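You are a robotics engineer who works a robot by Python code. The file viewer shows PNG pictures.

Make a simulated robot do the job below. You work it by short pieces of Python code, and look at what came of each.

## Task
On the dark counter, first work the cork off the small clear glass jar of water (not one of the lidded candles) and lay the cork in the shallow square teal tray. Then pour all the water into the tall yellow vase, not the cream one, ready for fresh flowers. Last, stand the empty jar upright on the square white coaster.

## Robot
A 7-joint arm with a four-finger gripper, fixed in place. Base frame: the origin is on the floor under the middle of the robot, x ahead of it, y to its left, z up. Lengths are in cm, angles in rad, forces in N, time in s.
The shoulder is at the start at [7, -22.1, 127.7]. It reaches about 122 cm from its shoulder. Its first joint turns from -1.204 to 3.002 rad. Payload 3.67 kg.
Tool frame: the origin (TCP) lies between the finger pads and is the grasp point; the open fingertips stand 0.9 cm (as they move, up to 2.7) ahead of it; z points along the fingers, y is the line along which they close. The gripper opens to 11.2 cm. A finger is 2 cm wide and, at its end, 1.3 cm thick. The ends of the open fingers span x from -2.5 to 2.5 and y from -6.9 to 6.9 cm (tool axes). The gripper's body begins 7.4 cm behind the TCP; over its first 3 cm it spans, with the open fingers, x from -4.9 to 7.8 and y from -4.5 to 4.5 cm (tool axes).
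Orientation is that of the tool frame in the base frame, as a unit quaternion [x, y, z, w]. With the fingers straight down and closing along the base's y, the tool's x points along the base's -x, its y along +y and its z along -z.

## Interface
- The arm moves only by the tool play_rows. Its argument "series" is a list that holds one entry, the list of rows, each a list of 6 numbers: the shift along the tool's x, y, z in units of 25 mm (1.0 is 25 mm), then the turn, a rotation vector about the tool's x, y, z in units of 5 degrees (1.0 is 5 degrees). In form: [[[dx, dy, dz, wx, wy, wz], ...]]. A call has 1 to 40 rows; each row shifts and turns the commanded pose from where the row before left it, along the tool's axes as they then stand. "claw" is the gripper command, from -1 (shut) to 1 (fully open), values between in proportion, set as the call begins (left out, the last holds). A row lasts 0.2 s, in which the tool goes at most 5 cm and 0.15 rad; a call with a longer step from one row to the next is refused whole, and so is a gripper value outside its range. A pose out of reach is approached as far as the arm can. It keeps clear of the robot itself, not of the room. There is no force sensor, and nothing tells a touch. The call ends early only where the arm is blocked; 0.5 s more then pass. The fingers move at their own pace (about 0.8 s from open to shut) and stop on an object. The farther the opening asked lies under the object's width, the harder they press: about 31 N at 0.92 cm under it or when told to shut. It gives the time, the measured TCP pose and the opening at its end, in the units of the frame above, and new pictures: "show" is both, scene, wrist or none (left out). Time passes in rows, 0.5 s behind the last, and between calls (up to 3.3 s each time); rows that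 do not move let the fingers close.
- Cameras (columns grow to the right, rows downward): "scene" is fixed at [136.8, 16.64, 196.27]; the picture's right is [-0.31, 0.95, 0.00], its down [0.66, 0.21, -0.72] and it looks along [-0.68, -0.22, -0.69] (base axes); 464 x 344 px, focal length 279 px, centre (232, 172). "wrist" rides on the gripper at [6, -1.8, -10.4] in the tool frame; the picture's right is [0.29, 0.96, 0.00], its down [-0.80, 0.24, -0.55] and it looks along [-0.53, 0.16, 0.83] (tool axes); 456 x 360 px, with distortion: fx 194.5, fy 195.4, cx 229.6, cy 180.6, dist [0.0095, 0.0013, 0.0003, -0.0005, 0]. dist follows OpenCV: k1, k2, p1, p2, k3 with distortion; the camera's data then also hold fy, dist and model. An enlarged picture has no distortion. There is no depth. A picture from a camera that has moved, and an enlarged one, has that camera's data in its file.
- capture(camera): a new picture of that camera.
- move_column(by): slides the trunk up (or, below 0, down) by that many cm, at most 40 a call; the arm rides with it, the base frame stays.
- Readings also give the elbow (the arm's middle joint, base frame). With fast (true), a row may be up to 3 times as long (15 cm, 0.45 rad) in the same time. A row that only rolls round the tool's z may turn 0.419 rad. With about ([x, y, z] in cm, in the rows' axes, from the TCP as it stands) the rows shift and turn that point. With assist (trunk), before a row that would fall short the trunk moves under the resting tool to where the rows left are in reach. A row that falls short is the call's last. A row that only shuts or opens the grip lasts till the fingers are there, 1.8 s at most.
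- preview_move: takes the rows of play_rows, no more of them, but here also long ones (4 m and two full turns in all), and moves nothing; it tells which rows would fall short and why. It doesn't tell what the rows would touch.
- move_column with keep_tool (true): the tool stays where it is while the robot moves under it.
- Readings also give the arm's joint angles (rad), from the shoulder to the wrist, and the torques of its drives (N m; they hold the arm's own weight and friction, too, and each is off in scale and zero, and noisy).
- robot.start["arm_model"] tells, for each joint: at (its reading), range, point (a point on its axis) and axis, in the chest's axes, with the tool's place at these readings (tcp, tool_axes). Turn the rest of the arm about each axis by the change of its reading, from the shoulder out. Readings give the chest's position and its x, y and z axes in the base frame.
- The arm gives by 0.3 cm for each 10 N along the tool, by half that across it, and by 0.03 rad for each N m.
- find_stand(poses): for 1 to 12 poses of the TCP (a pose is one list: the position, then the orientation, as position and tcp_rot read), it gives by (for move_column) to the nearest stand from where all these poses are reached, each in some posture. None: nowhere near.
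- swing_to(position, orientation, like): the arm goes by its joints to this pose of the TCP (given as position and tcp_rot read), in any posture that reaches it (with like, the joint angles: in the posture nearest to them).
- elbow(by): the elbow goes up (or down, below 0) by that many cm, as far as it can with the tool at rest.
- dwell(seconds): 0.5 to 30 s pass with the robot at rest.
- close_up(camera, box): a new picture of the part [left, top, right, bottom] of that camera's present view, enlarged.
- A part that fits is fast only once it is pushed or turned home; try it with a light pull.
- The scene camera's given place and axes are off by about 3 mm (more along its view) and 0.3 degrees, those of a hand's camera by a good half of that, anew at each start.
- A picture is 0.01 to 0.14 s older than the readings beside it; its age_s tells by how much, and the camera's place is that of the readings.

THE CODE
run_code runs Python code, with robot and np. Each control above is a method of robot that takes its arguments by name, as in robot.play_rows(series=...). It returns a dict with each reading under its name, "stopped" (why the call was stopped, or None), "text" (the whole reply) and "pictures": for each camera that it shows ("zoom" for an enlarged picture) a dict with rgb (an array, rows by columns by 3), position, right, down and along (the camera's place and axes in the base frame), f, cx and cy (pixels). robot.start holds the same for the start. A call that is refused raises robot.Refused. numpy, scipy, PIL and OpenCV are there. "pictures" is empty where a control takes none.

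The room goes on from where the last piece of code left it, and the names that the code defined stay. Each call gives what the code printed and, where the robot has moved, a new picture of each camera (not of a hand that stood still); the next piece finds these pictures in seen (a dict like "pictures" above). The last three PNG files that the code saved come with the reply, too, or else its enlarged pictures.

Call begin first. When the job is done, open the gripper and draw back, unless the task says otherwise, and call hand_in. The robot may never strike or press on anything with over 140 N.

Request:
begin()

```text
The code runs in /workdir/runs/start0.
clock: 0.0
position: [57.13, 23.4, 156.47]
tcp_rot: [0.0, 1.0, 0.0, 0.0]
gripper_width: 11.21
joint angles: [2.754, -0.082, 0.974, 1.272, -0.274, -1.58, 0.948]
joint torques: [29.85, 20.73, 4.62, -12.68, -0.25, -0.19, -0.38]
elbow: [28.35, -15.11, 174.72]
trunk travel left (down, up): [-72.5, 11.5]
chest position: [0.04, 0.03, 127.67]
chest axes: [[1.0, 0.0, -0.0001], [0.0, 1.0, 0.0001], [0.0001, -0.0001, 1.0]]
at 0 s; pictures: scene, wrist
```

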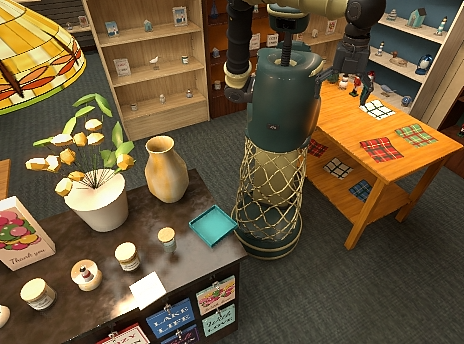

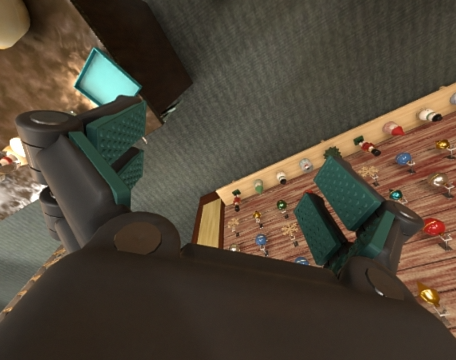

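```python
print(robot.start.keys())
for k,v in robot.start.items():
    if k not in('pictures',): print(k, v)
for c,p in robot.start['pictures'].items():
    print(c,{k:v for k,v in p.items() if k!='rgb'})
r=robot.close_up(camera='scene',box=[100,180,260,320])
r=robot.close_up(camera='scene',box=[135,210,195,270])
r=robot.close_up(camera='scene',box=[0,90,260,344])
```

```text
dict_keys(['stopped', 'text', 'clock', 'position', 'tcp_rot', 'gripper_width', 'joint angles', 'joint torques', 'elbow', 'trunk travel left (down, up)', 'chest position', 'chest axes', 'pictures', 'arm_model'])
stopped None
text clock: 0.0
position: [57.13, 23.4, 156.47]
tcp_rot: [0.0, 1.0, 0.0, 0.0]
gripper_width: 11.21
joint angles: [2.754, -0.082, 0.974, 1.272, -0.274, -1.58, 0.948]
joint torques: [29.85, 20.73, 4.62, -12.68, -0.25, -0.19, -0.38]
elbow: [28.35, -15.11, 174.72]
trunk travel left (down, up): [-72.5, 11.5]
chest position: [0.04, 0.03, 127.67]
chest axes: [[1.0, 0.0, -0.0001], [0.0, 1.0, 0.0001], [0.0001, -0.0001, 1.0]]
clock 0.0
position [57.13, 23.4, 156.47]
tcp_rot [0.0, 1.0, 0.0, 0.0]
gripper_width 11.21
joint angles [2.754, -0.082, 0.974, 1.272, -0.274, -1.58, 0.948]
joint torques [29.85, 20.73, 4.62, -12.68, -0.25, -0.19, -0.38]
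elbow [28.35, -15.11, 174.72]
trunk travel left (down, up) [-72.5, 11.5]
chest position [0.04, 0.03, 127.67]
chest axes [[1.0, 0.0, -0.0001], [0.0, 1.0, 0.0001], [0.0001, -0.0001, 1.0]]
arm_model {'at': [2.75413, -0.08133, 0.97459, 1.272, -0.27402, -1.57935, 0.94789], 'range': [[-1.15192, 2.96706], [-0.40143, 2.56563], [-2.56563, 2.56563], [0.03491, 2.51327], [-2.86234, 2.86234], [-2.00713, 2.00713], [-3.00197, 3.00197]], 'point': [[6.98, -13.61, 0.01], [6.98, -22.14, 0.01], [12.85, -20.87, 14.41], [28.36, -14.89, 47.0], [38.11, -3.02, 50.66], [57.15, 23.48, 50.97], [57.16, 23.49, 45.47]], 'axis': [[0.0, -1.0, 0.0001], [0.9259, 0.0, -0.3776], [0.3764, 0.0813, 0.9229], [-0.7834, 0.5597, 0.2702], [0.5835, 0.8121, 0.0095], [0.8121, -0.5835, 0.0004], [0.0009, 0.0005, -1.0]], 'slides': [False, False, False, False, False, False, False], 'tcp': [57.17, 23.5, 28.82], 'tool_axes': [[-1.0, 0.0001, -0.0009], [0.0001, 1.0, 0.0005], [0.0009, 0.0005, -1.0]]}
scene {'position': array([136.8 ,  16.64, 196.27]), 'right': array([-0.3072,  0.9516,  0.    ]), 'down': array([ 0.661 ,  0.2134, -0.7194]), 'along': array([-0.6846, -0.221 , -0.6946]), 'f': 278.7, 'cx': 232.0, 'cy': 172.0, 'age_s': 0.087}
wrist {'position': array([ 51.32,  21.6 , 166.94]), 'right': array([-0.2876,  0.9577,  0.0017]), 'down': array([0.7971, 0.2384, 0.5547]), 'along': array([ 0.5308,  0.1609, -0.832 ]), 'f': 194.5, 'cx': 229.6, 'cy': 180.6, 'fy': 195.4, 'dist': array([ 0.0095,  0.0013,  0.0003, -0.0005,  0.    ]), 'model': 'radial', 'age_s': 0.019}
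at 0 s; pictures: 002_zoom.png, 003_zoom.png, 004_zoom.png
```

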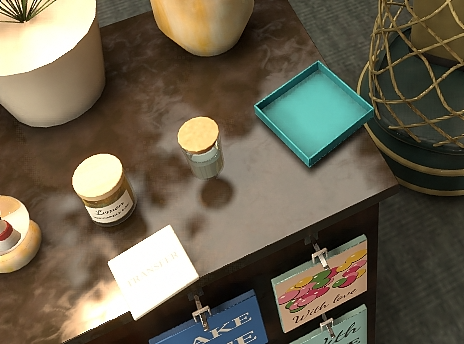

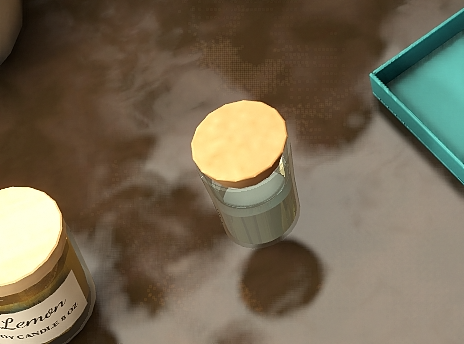

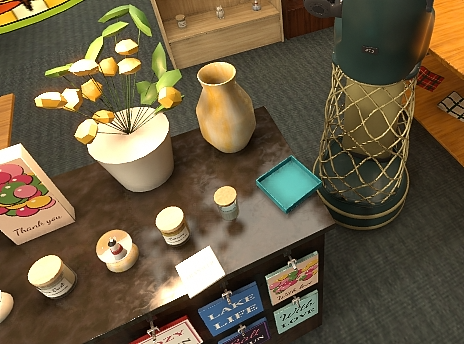

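```python
import cv2
from scipy.spatial.transform import Rotation as Rot
from PIL import Image
np.set_printoptions(precision=3,suppress=True,linewidth=150)
def ray(p,u,v):
    if 'dist' in p and p.get('dist') is not None:
        K=np.array([[p['f'],0,p['cx']],[0,p.get('fy',p['f']),p['cy']],[0,0,1]])
        x,y=cv2.undistortPoints(np.array([[[u,v]]],float),K,np.array(p['dist']))[0,0]
    else:
        x=(u-p['cx'])/p['f'];y=(v-p['cy'])/p.get('fy',p['f'])
    d=np.array(p['along'])+x*np.array(p['right'])+y*np.array(p['down'])
    return np.array(p['position']),d/np.linalg.norm(d)
def onz(p,u,v,z):
    o,d=ray(p,u,v);return o+d*(z-o[2])/d[2]
def tri(*obs):
    A=np.zeros((3,3));b=np.zeros(3);rs=[]
    for p,u,v in obs:
        o,d=ray(p,u,v);M=np.eye(3)-np.outer(d,d);A+=M;b+=M@o;rs.append((o,M))
    X=np.linalg.solve(A,b)
    return X,[round(float(np.linalg.norm(M@(X-o))),2) for o,M in rs]
def proj(p,X):
    X=np.atleast_2d(X)-np.array(p['position'])
    z=X@np.array(p['along']);x=X@np.array(p['right'])/z;y=X@np.array(p['down'])/z
    if p.get('dist') is not None:
        k1,k2,p1,p2,k3=p['dist'];r2=x*x+y*y;s=1+k1*r2+k2*r2**2+k3*r2**3
        x,y=x*s+2*p1*x*y+p2*(r2+2*x*x),y*s+p1*(r2+2*y*y)+2*p2*x*y
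    return np.stack([p['cx']+p['f']*x,p['cy']+p.get('fy',p['f'])*y],-1)
S0=robot.start['pictures']['scene'];W0=robot.start['pictures']['wrist']
zs=robot.close_up(camera='scene',box=[180,195,250,255])['pictures']['zoom']
zw=robot.close_up(camera='wrist',box=[50,30,170,130])['pictures']['zoom']
print({k:v for k,v in zs.items() if k!='rgb'},zs['rgb'].shape)
print({k:v for k,v in zw.items() if k!='rgb'},zw['rgb'].shape)
```

```text
{'position': array([136.8 ,  16.64, 196.27]), 'right': array([-0.307,  0.952,  0.   ]), 'down': array([ 0.661,  0.213, -0.719]), 'along': array([-0.685, -0.221, -0.695]), 'f': 1597.7, 'cx': 329.5, 'cy': -131.9, 'age_s': 0.087} (344, 464, 3)
{'position': array([ 51.32,  21.6 , 166.94]), 'right': array([-0.288,  0.958,  0.002]), 'down': array([0.797, 0.238, 0.555]), 'along': array([ 0.531,  0.161, -0.832]), 'f': 707.0, 'cx': 658.3, 'cy': 541.0, 'age_s': 0.019} (360, 456, 3)
at 0 s; pictures: 005_zoom.png, 006_zoom.png
```

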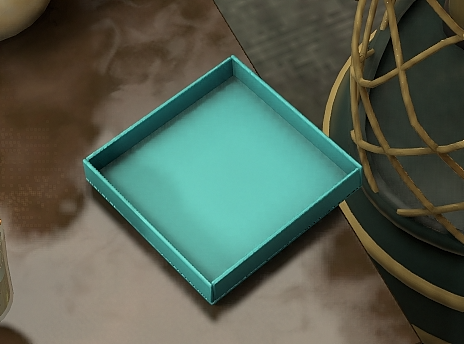

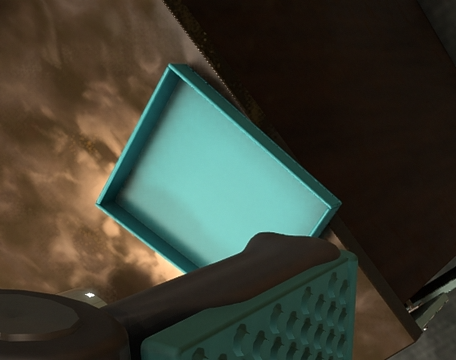

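```python
for a,b in [((234,56),(170,65)),((84,160),(97,205)),((361,167),(340,203))]:
    print(tri((zs,*a),(zw,*b)))
```

```text
(array([ 62.386, -15.659,  98.054]), [0.43, 0.43])
(array([ 75.211, -22.736,  98.084]), [0.35, 0.35])
(array([69.054, -2.776, 97.21 ]), [0.03, 0.03])
at 0 s; pictures: none, as the robot has not moved
```

```python
for n,(u,v) in dict(jarbase=(170,249),coaster=(147,291),lemon=(131,267),vase=(170,194),cream=(108,219),c1=(247,254),c2=(195,168),orn=(90,284)).items():
    print(n,onz(S0,u,v,95.5))
zv=robot.close_up(camera='scene',box=[125,125,215,215])['pictures']['zoom']
zc=robot.close_up(camera='scene',box=[110,260,185,320])['pictures']['zoom']
Image.fromarray(S0['rgb']).resize((1392,1032),Image.LANCZOS).save('big.png')
```

```text
jarbase [ 87.886 -25.517  95.5  ]
coaster [105.75  -25.619  95.5  ]
lemon [ 99.491 -36.233  95.5  ]
vase [ 61.15 -39.13  95.5 ]
cream [ 82.897 -58.5    95.5  ]
c1 [80.464  4.743 95.5  ]
c2 [ 40.591 -34.961  95.5  ]
orn [109.915 -46.882  95.5  ]
at 0 s; pictures: big.png
```

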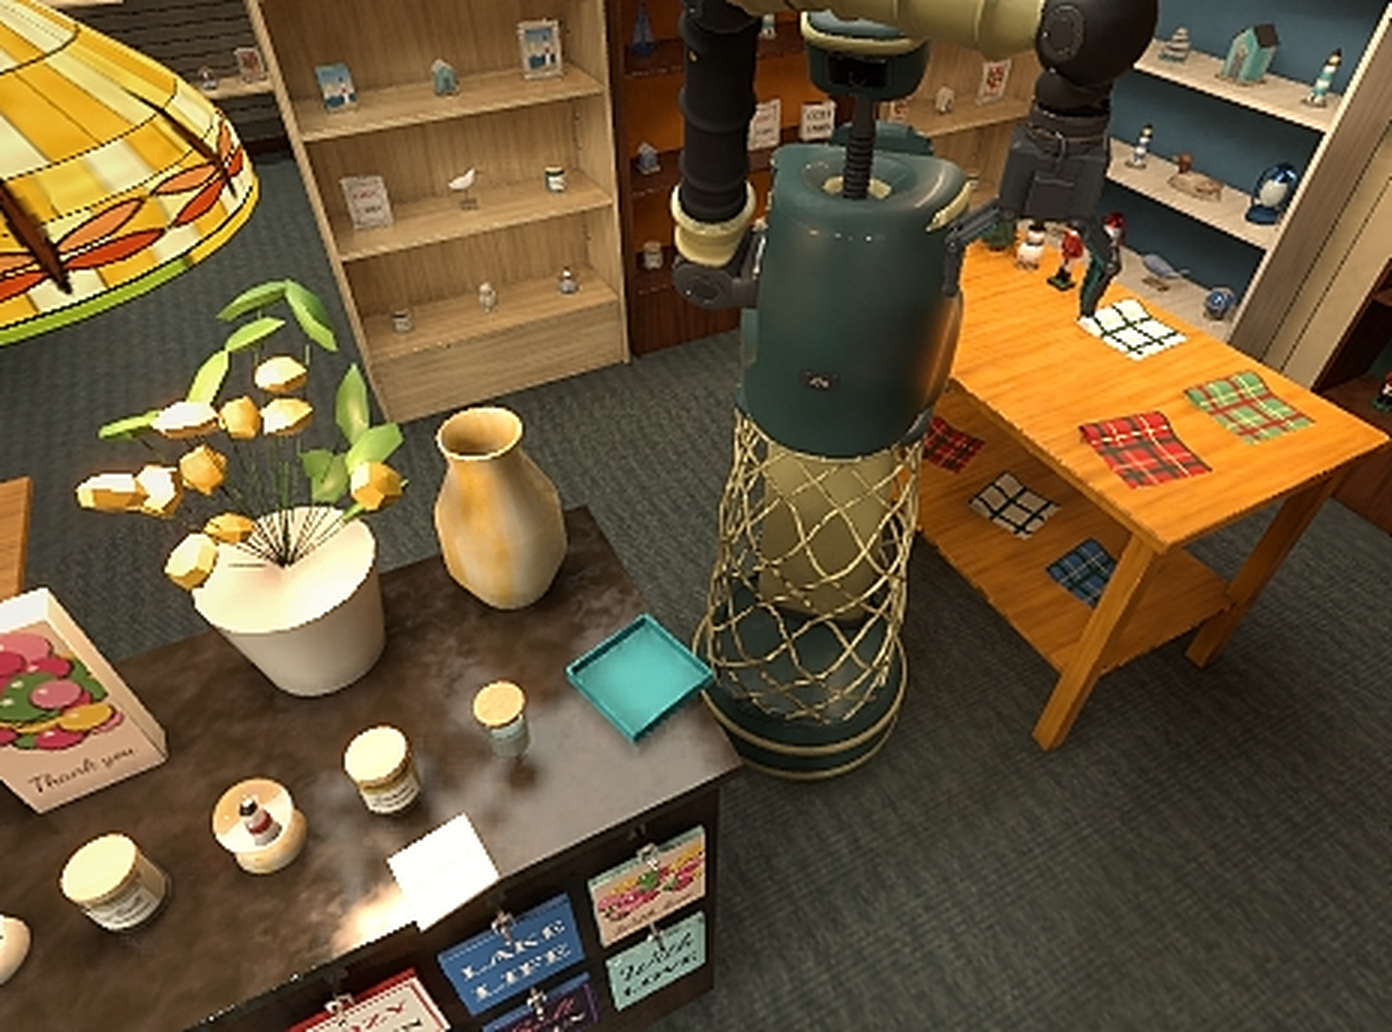

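```python
AM=robot.start['arm_model']
st={k:robot.start[k] for k in robot.start if k!='pictures'}
cmd=[np.array(st['position'],float),Rot.from_quat(st['tcp_rot'])]
def upd(r):
    global st
    st={k:r[k] for k in r if k!='pictures'}
    return r
def meas(): return np.array(st['position'],float),Rot.from_quat(st['tcp_rot'])
def rows_for(poses,start=None):
    p,R=start or cmd
    rows=[]
    for q,Q in poses:
        d=R.inv().apply(np.array(q)-p)/2.5
        w=(R.inv()*Q).as_rotvec()/np.radians(5)
        rows.append([float(x) for x in np.r_[d,w]])
        p,R=np.array(q,float),Q
    return rows
def interp(a,b,step=2.5,astep=0.1,ease=True,n=None):
    p,R=a;q,Q=b;q=np.array(q,float)
    w=(R.inv()*Q).as_rotvec()
    k=max(np.linalg.norm(q-p)/step,np.linalg.norm(w)/astep)
    if n is None: n=max(1,int(np.ceil(k*(1.5 if ease else 1))))
    out=[]
    for i in range(1,n+1):
        s=i/n
        if ease: s=s*s*(3-2*s)
        out.append((p+(q-p)*s,R*Rot.from_rotvec(w*s)))
    return out
def report():
    p,R=meas()
    print('t',st['clock'],'pos',p,'err',p-cmd[0],'rot err',(R*cmd[1].inv()).as_rotvec(),'w',st['gripper_width'],'stopped',st['stopped'])
    print('  q',st['joint angles'],'tau',st['joint torques'],'elbow',st['elbow'],'chest z',st['chest position'][2])
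def play(poses,claw=None,show=None,quiet=False,**kw):
    global cmd
    r=None
    for i in range(0,len(poses),40):
        ch=poses[i:i+40]
        a=dict(series=[rows_for(ch)],**kw)
        if claw is not None:a['claw']=claw
        if show and i+40>=len(poses):a['show']=show
        r=upd(robot.play_rows(**a))
        cmd=[np.array(ch[-1][0],float),ch[-1][1]]
        if r['stopped']:
            print('STOPPED',r['text']);cmd=list(meas());break
    if not quiet: report()
    return r
def go(p=None,R=None,step=3,astep=0.12,n=None,**kw):
    p=cmd[0] if p is None else np.array(p,float);R=cmd[1] if R is None else R
    return play(interp(cmd,(p,R),step,astep,n=n),**kw)
def prev(poses):
    r=robot.preview_move(series=[rows_for(poses)]);print(r['text']);return r
def ori(az,tilt,roll=0):
    # tool z leans by tilt (deg) from straight down toward azimuth az; tool -x points to az when tilt=0
    return Rot.from_euler('z',az,degrees=True)*Rot.from_euler('y',-tilt,degrees=True)*Rot.from_quat([0,1,0,0])*Rot.from_euler('z',roll,degrees=True)
def fk(q,chest=None):
    chest=np.array(st['chest position']) if chest is None else np.array(chest)
    Rm=np.eye(3);t=np.zeros(3);pts=[]
    for i in range(7):
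        P=np.array(AM['point'][i]);a=np.array(AM['axis'][i]);a=a/np.linalg.norm(a)
        pts.append(Rm@P+t+chest)
        Ri=Rot.from_rotvec(a*(q[i]-AM['at'][i])).as_matrix()
        t=Rm@(P-Ri@P)+t;Rm=Rm@Ri
    return np.array(pts),Rm@np.array(AM['tcp'])+t+chest,Rm@np.array(AM['tool_axes']).T
print(ori(-50,45).as_matrix())
prev([(np.array([62,5,150.]),ori(-55,40))])
```

```text
[[-0.455  0.766  0.455]
 [ 0.542  0.643 -0.542]
 [-0.707  0.    -0.707]]
every row is in reach
at 0 s; pictures: scene, wrist
```

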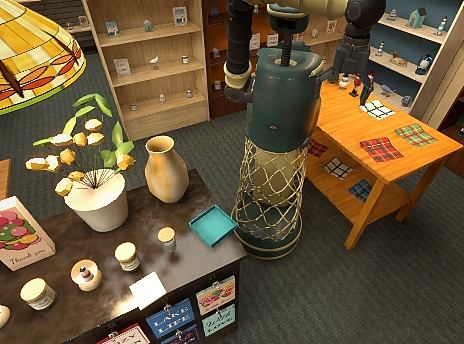

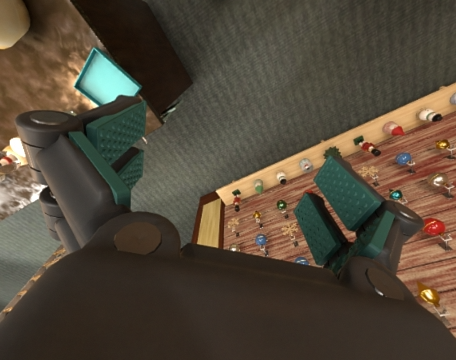

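```python
r=go([66,8,148],ori(-65,40),show='both');W1=r['pictures']['wrist']
Image.fromarray(W1['rgb']).resize((1368,1080),Image.LANCZOS).save('big.png')
```

```text
t 4.7 pos [ 65.93   8.32 148.  ] err [-0.07  0.32  0.  ] rot err [ 0.002 -0.002  0.003] w 11.21 stopped None
  q [2.794, -0.136, 0.768, 1.513, -0.796, -1.58, 2.032] tau [30.91, 19.91, 2.26, -12.94, -1.23, -0.72, -0.4] elbow [26.82, -12.5, 174.78] chest z 127.63
at 5 s; pictures: scene, wrist, big.png
```

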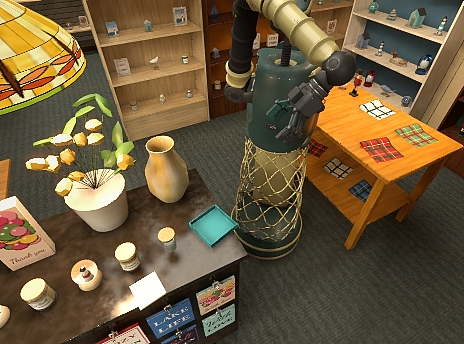

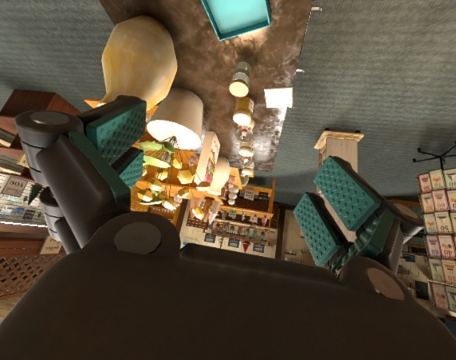

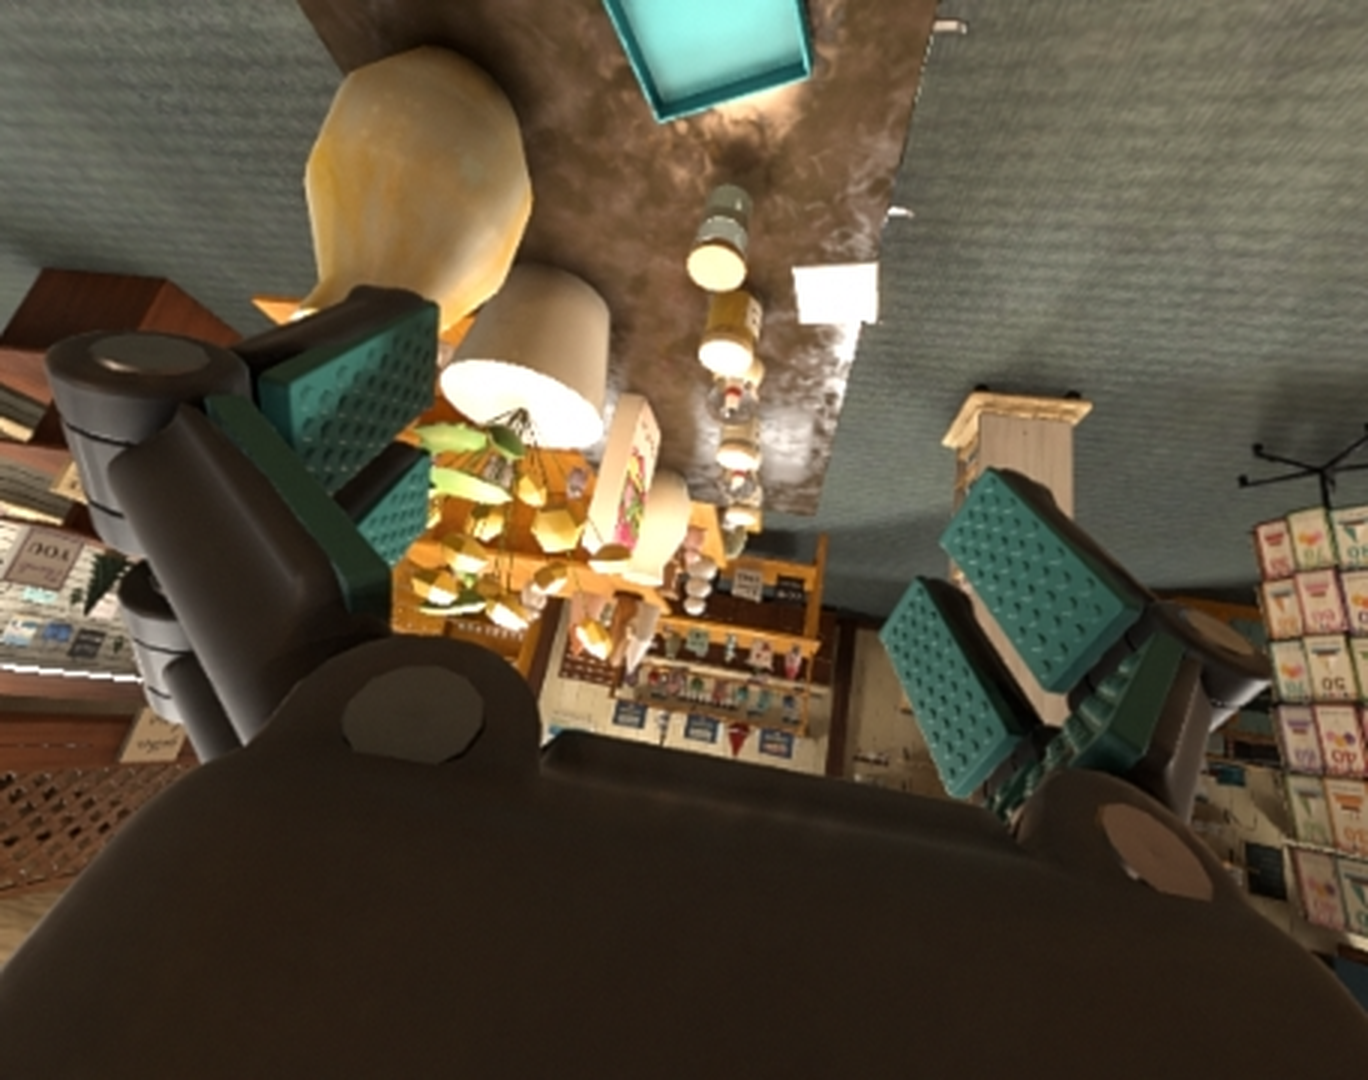

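```python
zj1=robot.close_up(camera='wrist',box=[205,50,305,125])['pictures']['zoom']
Image.fromarray(zj1['rgb']).resize((912,720),Image.LANCZOS).save('zj1.png')
r=go([68,4,148],ori(-65,75),show='both');W2=r['pictures']['wrist']
Image.fromarray(W2['rgb']).resize((1368,1080),Image.LANCZOS).save('big.png')
```

```text
t 6.7 pos [ 68.07   4.04 148.02] err [0.07 0.04 0.02] rot err [-0.002 -0.002 -0.002] w 11.21 stopped None
  q [2.758, -0.227, 0.735, 1.63, -1.269, -1.763, 2.15] tau [31.57, 22.8, 0.75, -12.18, -1.7, -1.22, -0.43] elbow [28.32, -8.35, 173.31] chest z 127.63
at 7 s; pictures: scene, wrist, zj1.png, big.png
```

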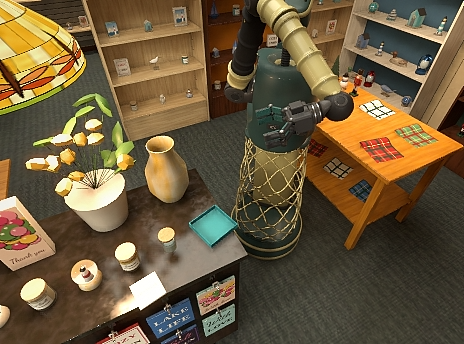

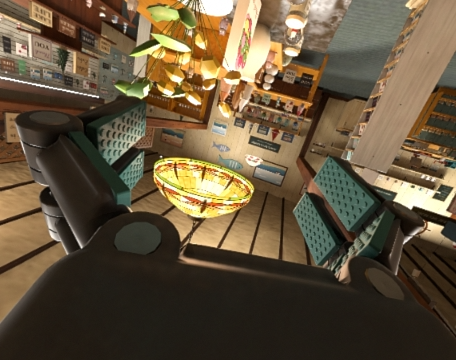

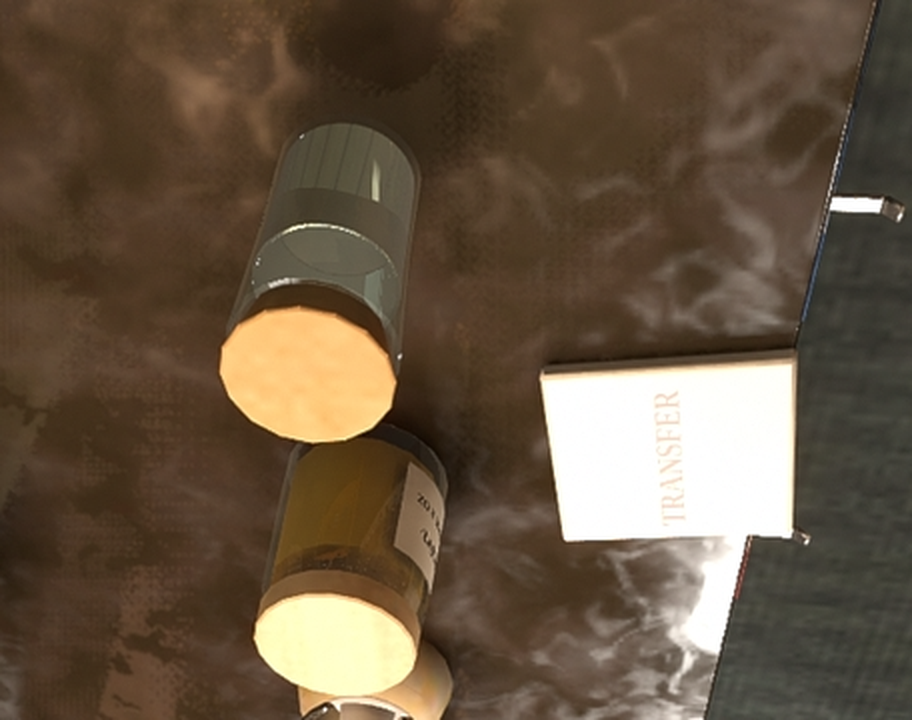

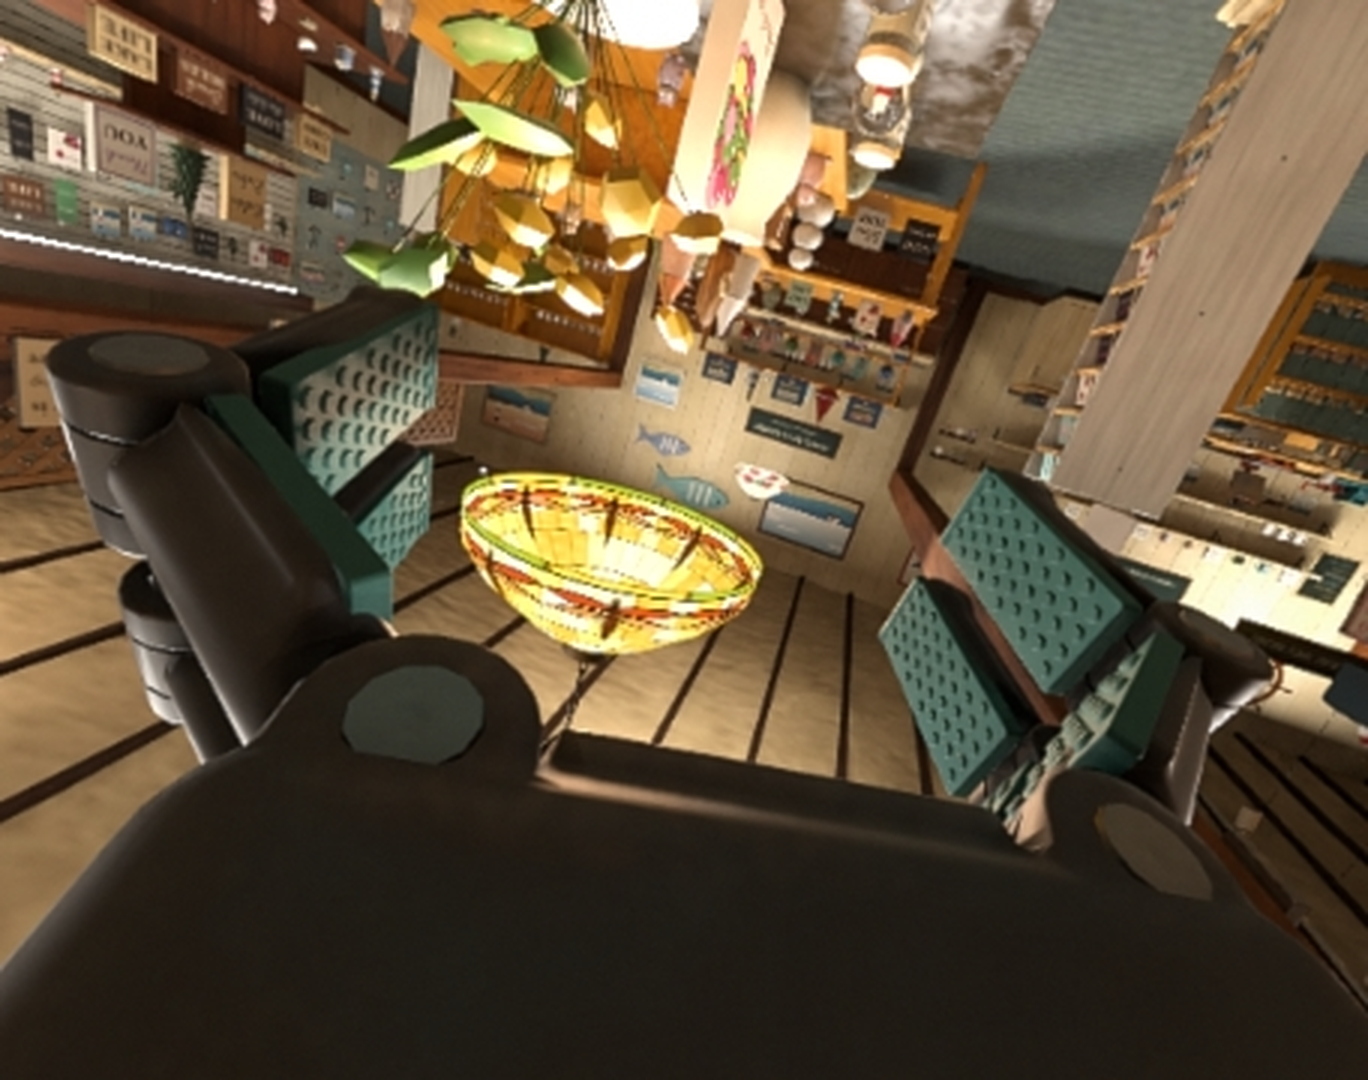

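```python
from scipy.optimize import least_squares
def fitcircle(obs,x0):
    def res(x):
        return [np.linalg.norm(onz(p,u,v,x[2])[:2]-x[:2])-x[3] for p,u,v in obs]
    s=least_squares(res,x0);return s.x,s.fun
obs=[(W2,u/3,v/3) for u,v in [(462,500),(520,474),(620,484),(720,525),(762,570),(690,600),(600,590),(510,553)]]+[(S0,u/3,v/3) for u,v in [(5,345),(100,310),(185,268),(245,222)]]
print('lamp',fitcircle(obs,[100,-60,170,20]))
print('cork top',tri((zj1,308/2,374/2),(S0,166.2,234.8)))
print('lemon top',tri((zj1,337/2,642/2),(S0,125.5,251)))
for a,b in [((541,373),(464,815)),((796,350),(498,876)),((793,537),(423,927)),((563,540),(388,862))]:
    print('coaster',tri((zj1,a[0]/2,a[1]/2),(S0,b[0]/3,b[1]/3)))
print('flower near',tri((W2,630/3,200/3),(S0,375/3,487/3)))
print('leaf',tri((W2,415/3,268/3),(S0,308/3,315/3)))
print('leaf',tri((W2,510/3,130/3),(S0,375/3,448/3)))
```

```text
lamp (array([ 96.081, -53.235, 168.924,  20.896]), array([-0.804, -0.637,  1.496, -0.519, -1.001,  0.072,  1.119,  0.223,  0.479,  0.053, -0.183, -0.3  ]))
cork top (array([ 87.034, -26.303, 104.715]), [0.44, 0.44])
lemon top (array([ 97.987, -37.012, 104.955]), [0.36, 0.36])
coaster (array([ 98.387, -26.845,  96.087]), [0.45, 0.45])
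coaster (array([104.057, -18.927,  95.954]), [0.16, 0.16])
coaster (array([112.056, -24.254,  96.845]), [0.39, 0.39])
coaster (array([106.508, -32.675,  96.17 ]), [0.54, 0.54])
flower near (array([ 81.929, -38.542, 134.536]), [0.43, 0.43])
leaf (array([ 67.884, -53.511, 145.073]), [0.07, 0.07])
leaf (array([ 73.132, -45.131, 131.927]), [0.69, 0.69])
at 7 s; pictures: none, as the robot has not moved
```

```python
go([66,-4,146],ori(-55,60,-90),astep=0.14)
r=go([62,-14,142],ori(-70,55,-179.9),astep=0.14,show='both');W3=r['pictures']['wrist']
Image.fromarray(W3['rgb']).resize((1368,1080),Image.LANCZOS).save('big.png')
```

```text
t 10.7 pos [ 66.1   -3.91 146.13] err [0.1  0.09 0.13] rot err [ 0.005 -0.    -0.   ] w 11.21 stopped None
  q [2.724, 0.12, 0.89, 1.859, -1.361, -1.674, 0.581] tau [30.91, 9.71, 6.59, -11.09, -1.52, -1.02, -0.38] elbow [29.97, -25.68, 173.97] chest z 127.66
t 14.5 pos [ 61.98 -13.81 142.13] err [-0.02  0.19  0.13] rot err [ 0.007 -0.004 -0.002] w 11.21 stopped None
  q [2.691, 0.29, 0.86, 1.974, -1.286, -1.799, -0.796] tau [31.44, 4.12, 8.42, -9.64, -1.31, -1.21, -0.37] elbow [31.13, -34.16, 172.2] chest z 127.64
at 15 s; pictures: scene, wrist, big.png
```

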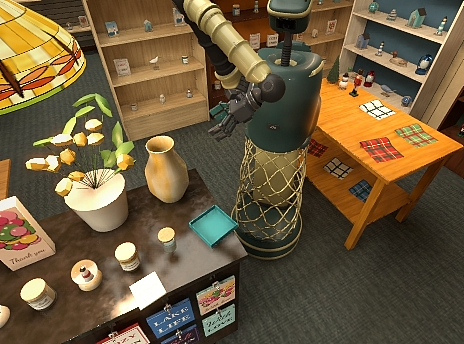

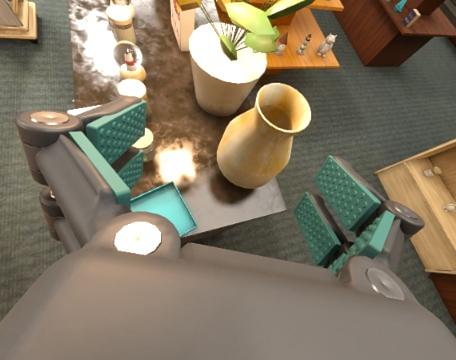

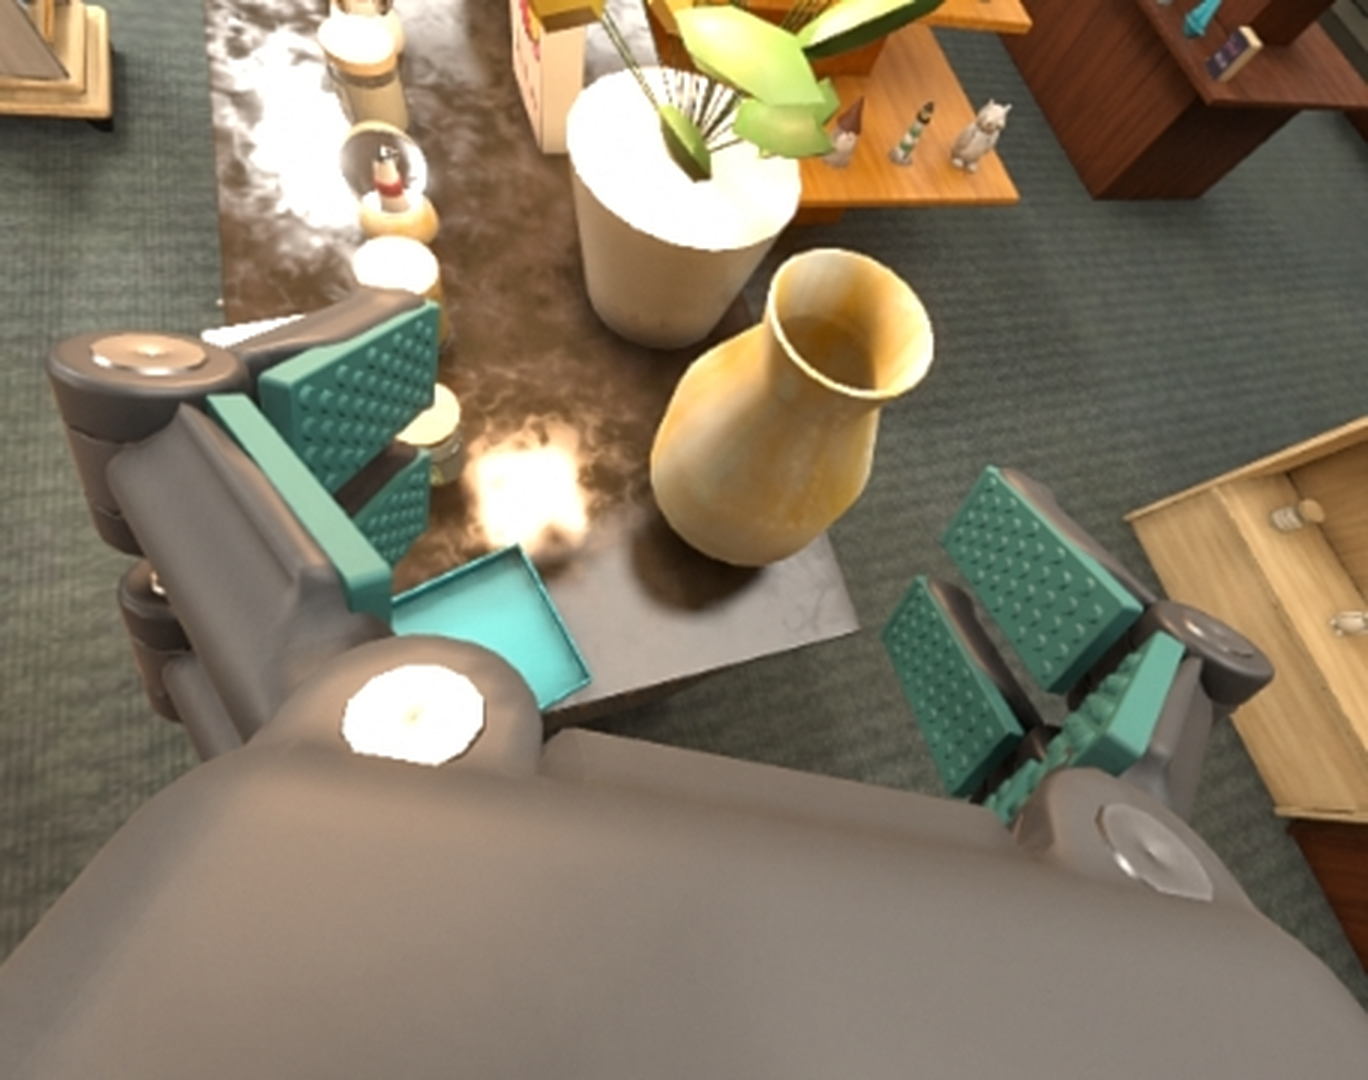

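```python
def zoom(cam,box,name=None,k=2):
    z=robot.close_up(camera=cam,box=[int(round(b)) for b in box])['pictures']['zoom']
    if name: save(z,name,k)
    return z
def save(z,name,k=2):
    h,w=z['rgb'].shape[:2];Image.fromarray(z['rgb']).resize((w*k,h*k),Image.LANCZOS).save(name)
zv3=zoom('wrist',[235,70,330,145],'zv3.png')
r=go([52,-32,137],ori(-40,40,-179.9),show='both');W4=r['pictures']['wrist']
u,v=proj(W4,[63,-41,122])[0];print(u,v)
zv4=zoom('wrist',[u-57,v-45,u+57,v+45],'zv4.png')
save(zv,'zv.png')
```

```text
t 17.2 pos [ 51.96 -31.85 137.04] err [-0.04  0.15  0.04] rot err [ 0.     0.    -0.002] w 11.21 stopped None
  q [2.805, 1.031, 0.92, 2.405, -1.532, -1.702, -1.318] tau [20.21, -20.03, 11.89, -7.75, -1.35, -0.58, -0.33] elbow [18.94, -65.23, 154.4] chest z 127.68
230.1216975428764 90.860033727877
at 17 s; pictures: scene, wrist, zv3.png, zv4.png, zv.png
```

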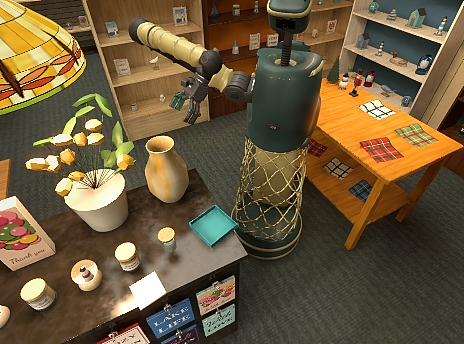

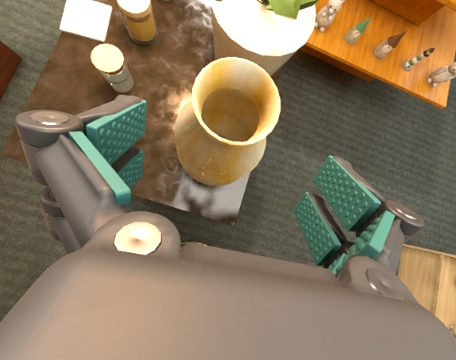

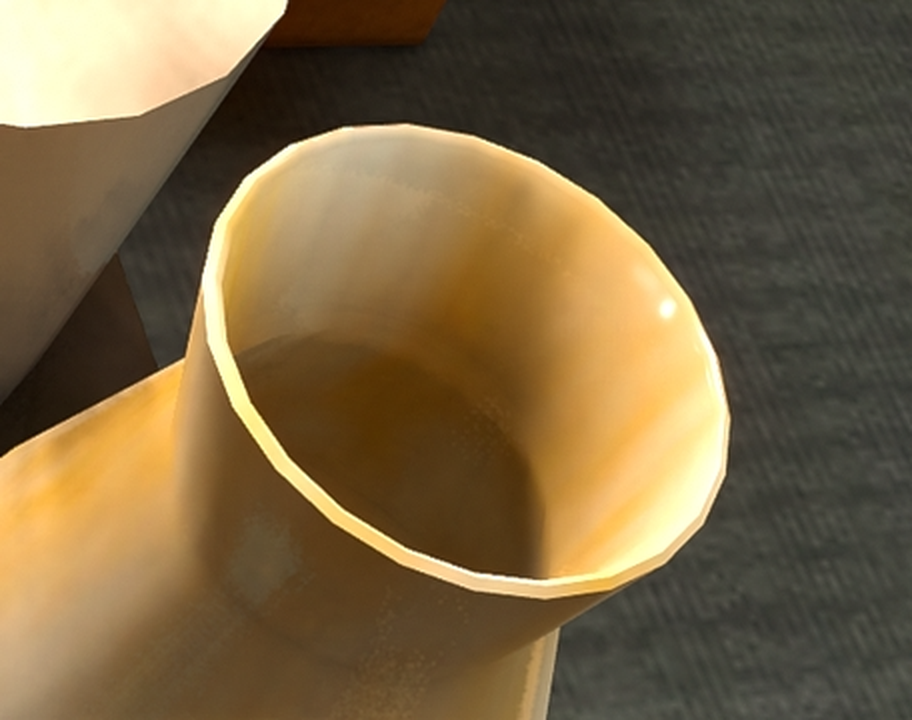

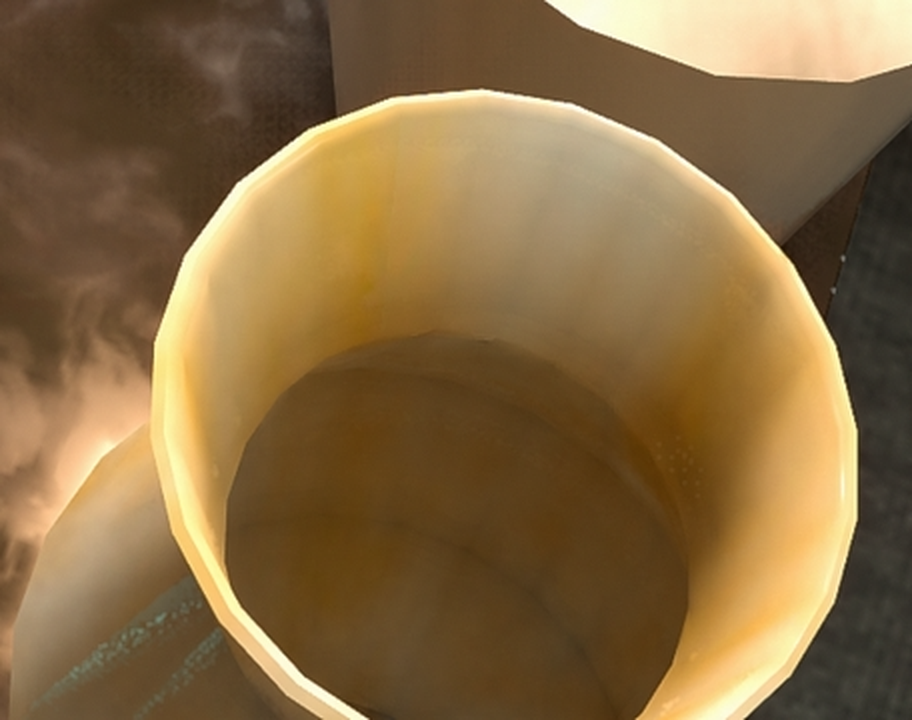

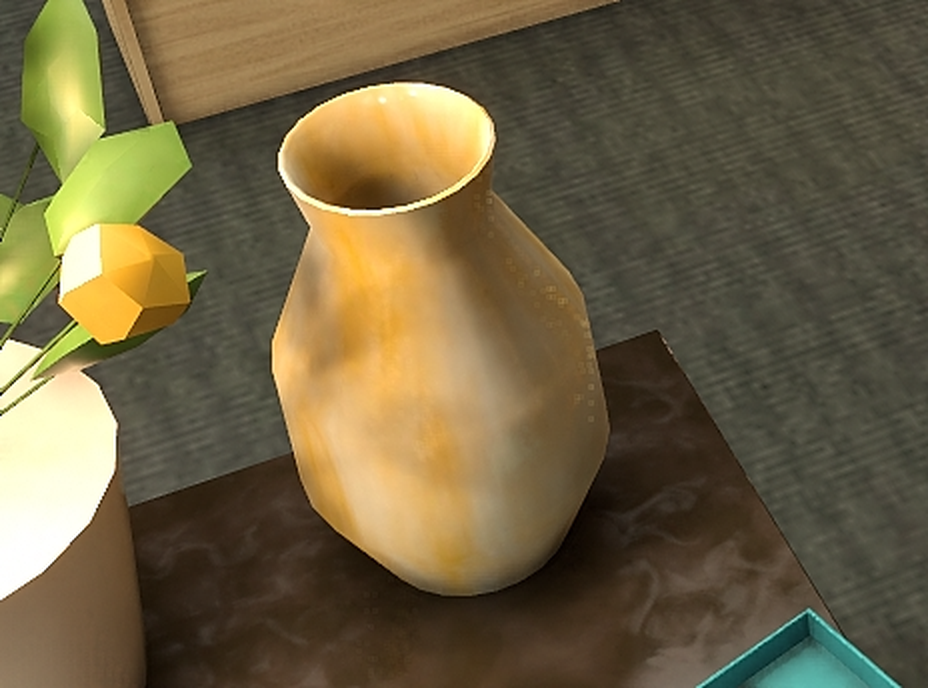

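```python
o3=[(zv3,u/2,v/2) for u,v in [(403,124),(290,145),(216,222),(203,300),(232,405),(330,520),(472,590),(610,591),(706,522),(730,420),(692,300),(603,201),(476,136)]]
o4=[(zv4,u/2,v/2) for u,v in [(482,89),(310,128),(185,255),(151,430),(218,620),(790,677),(857,520),(838,345),(733,195),(573,104)]]
os_=[(zv,u/2,v/2) for u,v in [(400,83),(310,110),(279,160),(305,203),(370,215),(440,202),(488,163),(494,125),(460,92)]]
print(fitcircle(o3+o4,[60,-40,124,4.5]))
print(fitcircle(o3+o4+os_,[60,-40,124,4.5]))
u,v=proj(W4,[87,-26.3,101])[0]
zj4=zoom('wrist',[u-38,v-30,u+38,v+30],'zj4.png')
go([66,-15,137],ori(-40,50,-179.9))
r=go([75,-18,120],ori(-35,60,-179.9),show='both');W5=r['pictures']['wrist']
u,v=proj(W5,[87,-26.3,101])[0]
zj5=zoom('wrist',[u-57,v-45,u+57,v+45],'zj5.png')
```

```text
(array([ 59.791, -39.676, 125.745,   5.767]), array([-0.121, -0.096, -0.073, -0.068, -0.019,  0.003,  0.022,  0.048,  0.034, -0.019, -0.016, -0.047, -0.096,  0.114,  0.098,  0.051, -0.02 ,
       -0.043, -0.04 , -0.001,  0.093,  0.087,  0.11 ]))
(array([ 59.946, -39.852, 125.195,   5.889]), array([ 0.113, -0.103, -0.328, -0.461, -0.508, -0.476, -0.311, -0.05 ,  0.199,  0.342,  0.463,  0.428,  0.252,  0.2  ,  0.151,  0.06 , -0.054,
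       -0.105, -0.035,  0.048,  0.178,  0.189,  0.206, -0.698, -0.902, -0.727, -0.012,  0.321,  0.757,  0.644,  0.352, -0.133]))
t 20.1 pos [ 66.1  -14.84 137.14] err [0.1  0.16 0.14] rot err [ 0.002  0.002 -0.002] w 11.21 stopped None
  q [2.557, 0.534, 0.99, 2.131, -1.635, -1.59, -1.094] tau [33.16, -3.13, 12.27, -7.68, -1.55, -0.72, -0.41] elbow [34.32, -45.96, 165.28] chest z 127.69
t 22.7 pos [ 75.   -17.97 119.87] err [ 0.    0.03 -0.13] rot err [ 0.001  0.001 -0.006] w 11.21 stopped None
  q [2.314, 0.473, 0.775, 2.136, -2.115, -1.482, -0.89] tau [40.48, -2.32, 12.75, -3.85, -1.45, -1.15, -0.4] elbow [43.48, -43.55, 158.04] chest z 127.67
at 23 s; pictures: scene, wrist, zj4.png, zj5.png
```

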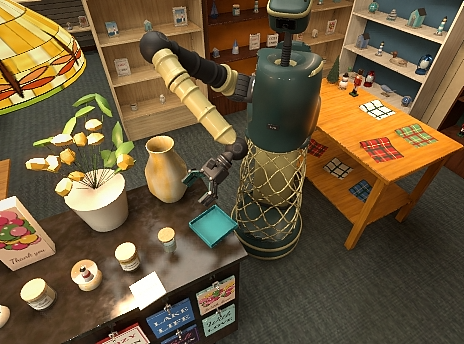

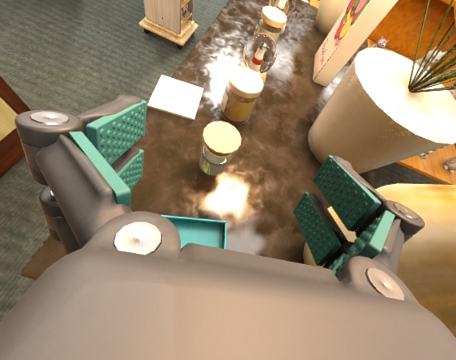

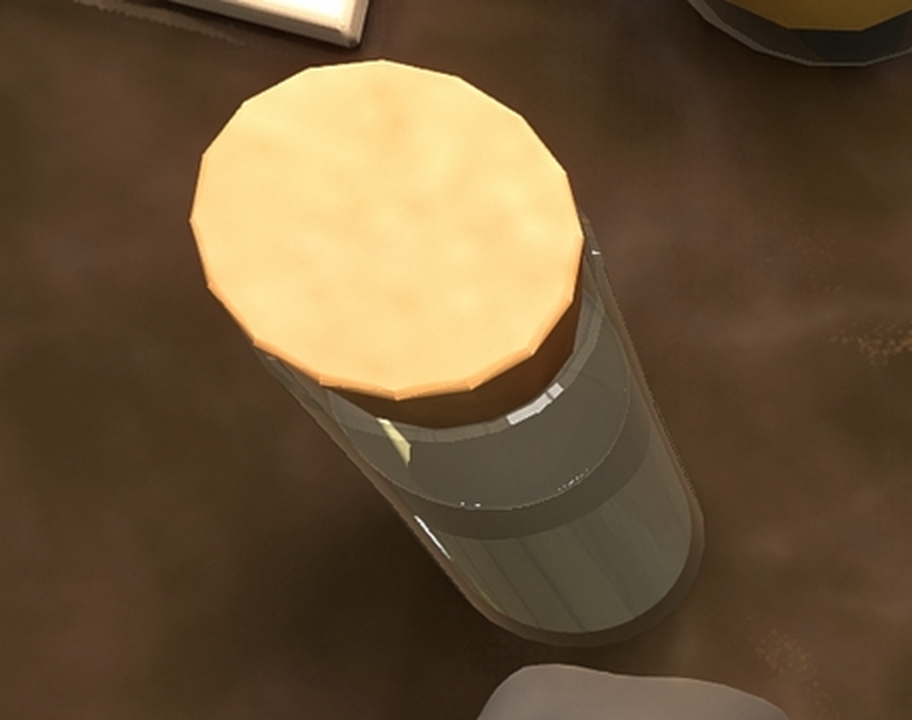

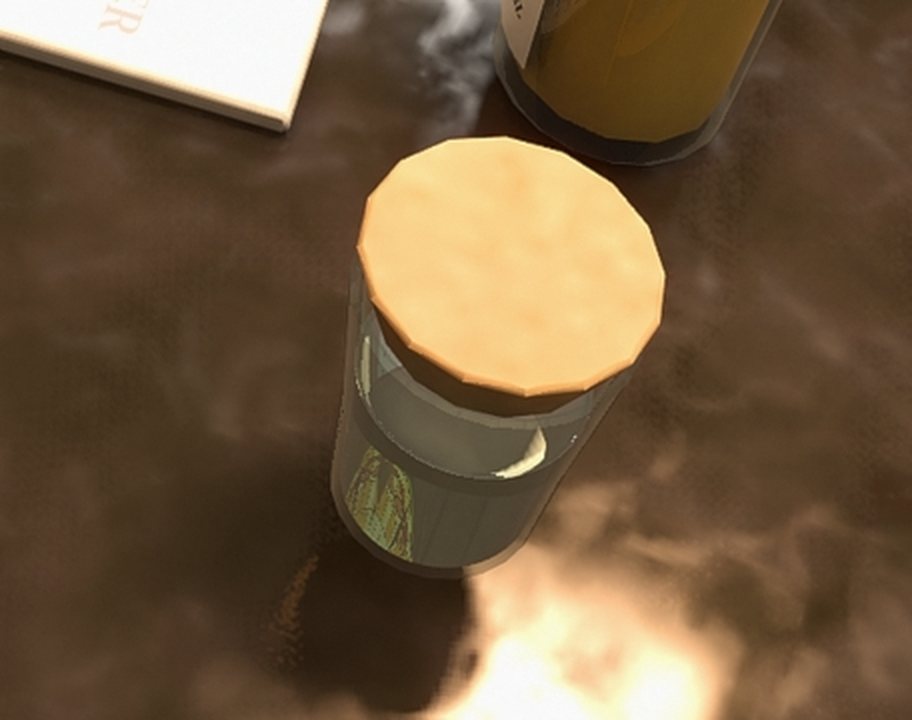

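```python
c4=[(zj4,u/2,v/2) for u,v in [(384,60),(309,68),(244,102),(203,155),(190,220),(209,288),(255,346),(323,385),(398,398),(471,389),(531,354),(572,302),(584,238),(568,173),(523,116),(458,77)]]
c5=[(zj5,u/2,v/2) for u,v in [(503,136),(445,139),(398,161),(368,197),(358,247),(372,298),(409,347),(464,381),(526,395),(586,390),(632,364),(660,323),(665,274),(648,223),(611,182),(560,151)]]
c1=[(zj1,u/2,v/2) for u,v in [(220,372),(245,320),(305,306),(370,335),(397,378),(378,422),(315,442),(255,425)]]
print(fitcircle(c4+c5,[87,-26,104,3]))
print(fitcircle(c4+c5+c1,[87,-26,104,3]))
print('coaster corner',tri((zj4,357/2,41/2),(zj5,288/2,122/2),(zj1,541/2,373/2)))
prev([(np.array([76,-16,109.]),ori(-40,85,-100))])
```

```text
(array([ 86.471, -26.587, 105.152,   3.209]), array([-0.027, -0.022, -0.016, -0.011, -0.001,  0.001,  0.024,  0.021, -0.006,  0.018, -0.012,  0.008, -0.   ,  0.015, -0.001, -0.026,  0.014,
        0.039,  0.032,  0.014, -0.011, -0.023, -0.002, -0.008, -0.026,  0.008, -0.005, -0.008, -0.01 ,  0.025, -0.004, -0.002]))
(array([ 86.56 , -26.602, 105.134,   3.215]), array([-0.107, -0.101, -0.082, -0.055, -0.017,  0.015,  0.065,  0.082,  0.064,  0.088,  0.047,  0.046,  0.009, -0.005, -0.049, -0.095, -0.064,
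       -0.043, -0.04 , -0.04 , -0.038, -0.021,  0.031,  0.048,  0.044,  0.082,  0.061,  0.039,  0.011,  0.014, -0.043, -0.065, -0.211, -0.339,
       -0.195, -0.032,  0.239,  0.262,  0.226,  0.168]))
coaster corner (array([ 98.1  , -27.232,  96.119]), [0.21, 0.05, 0.23])
every row is in reach
at 23 s; pictures: scene, wrist
```

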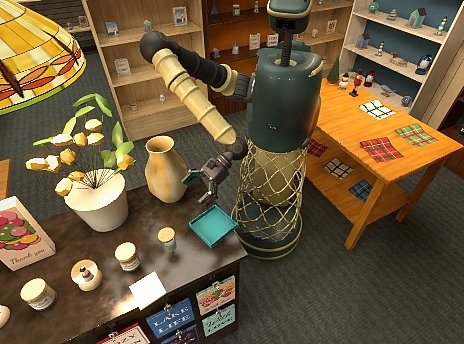

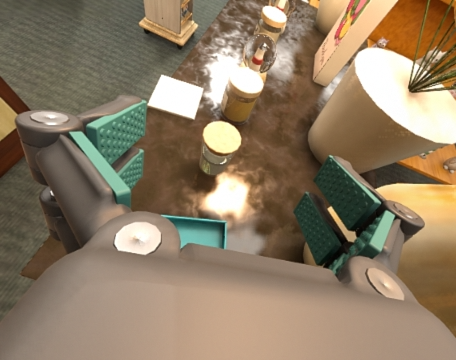

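```python
r=upd(robot.elbow(by=6));report()
r=go([76,-16,110],ori(-40,85,-100),show='both');W6=r['pictures']['wrist']
u,v=proj(W6,[86.5,-26.6,101])[0];print(u,v)
zj6=zoom('wrist',[u-63,v-50,u+63,v+50],'zj6.png')
```

```text
t 23.7 pos [ 75.06 -17.85 120.01] err [0.06 0.15 0.01] rot err [-0.001 -0.003 -0.005] w 11.21 stopped None
  q [2.449, 0.323, 0.599, 2.138, -2.039, -1.3, -0.787] tau [37.99, 1.18, 9.56, -5.66, -1.3, -1.36, -0.37] elbow [41.46, -36.65, 164.13] chest z 127.71
t 27.9 pos [ 76.03 -15.84 109.89] err [ 0.03  0.16 -0.11] rot err [ 0.    -0.002  0.001] w 11.21 stopped None
  q [2.183, 0.028, 0.463, 2.051, -2.229, -1.688, 1.016] tau [43.5, 6.24, 6.0, -1.85, -0.95, -1.7, -0.42] elbow [51.4, -21.88, 154.71] chest z 127.59
285.26261030758803 125.66609070150884
at 28 s; pictures: scene, wrist, zj6.png
```

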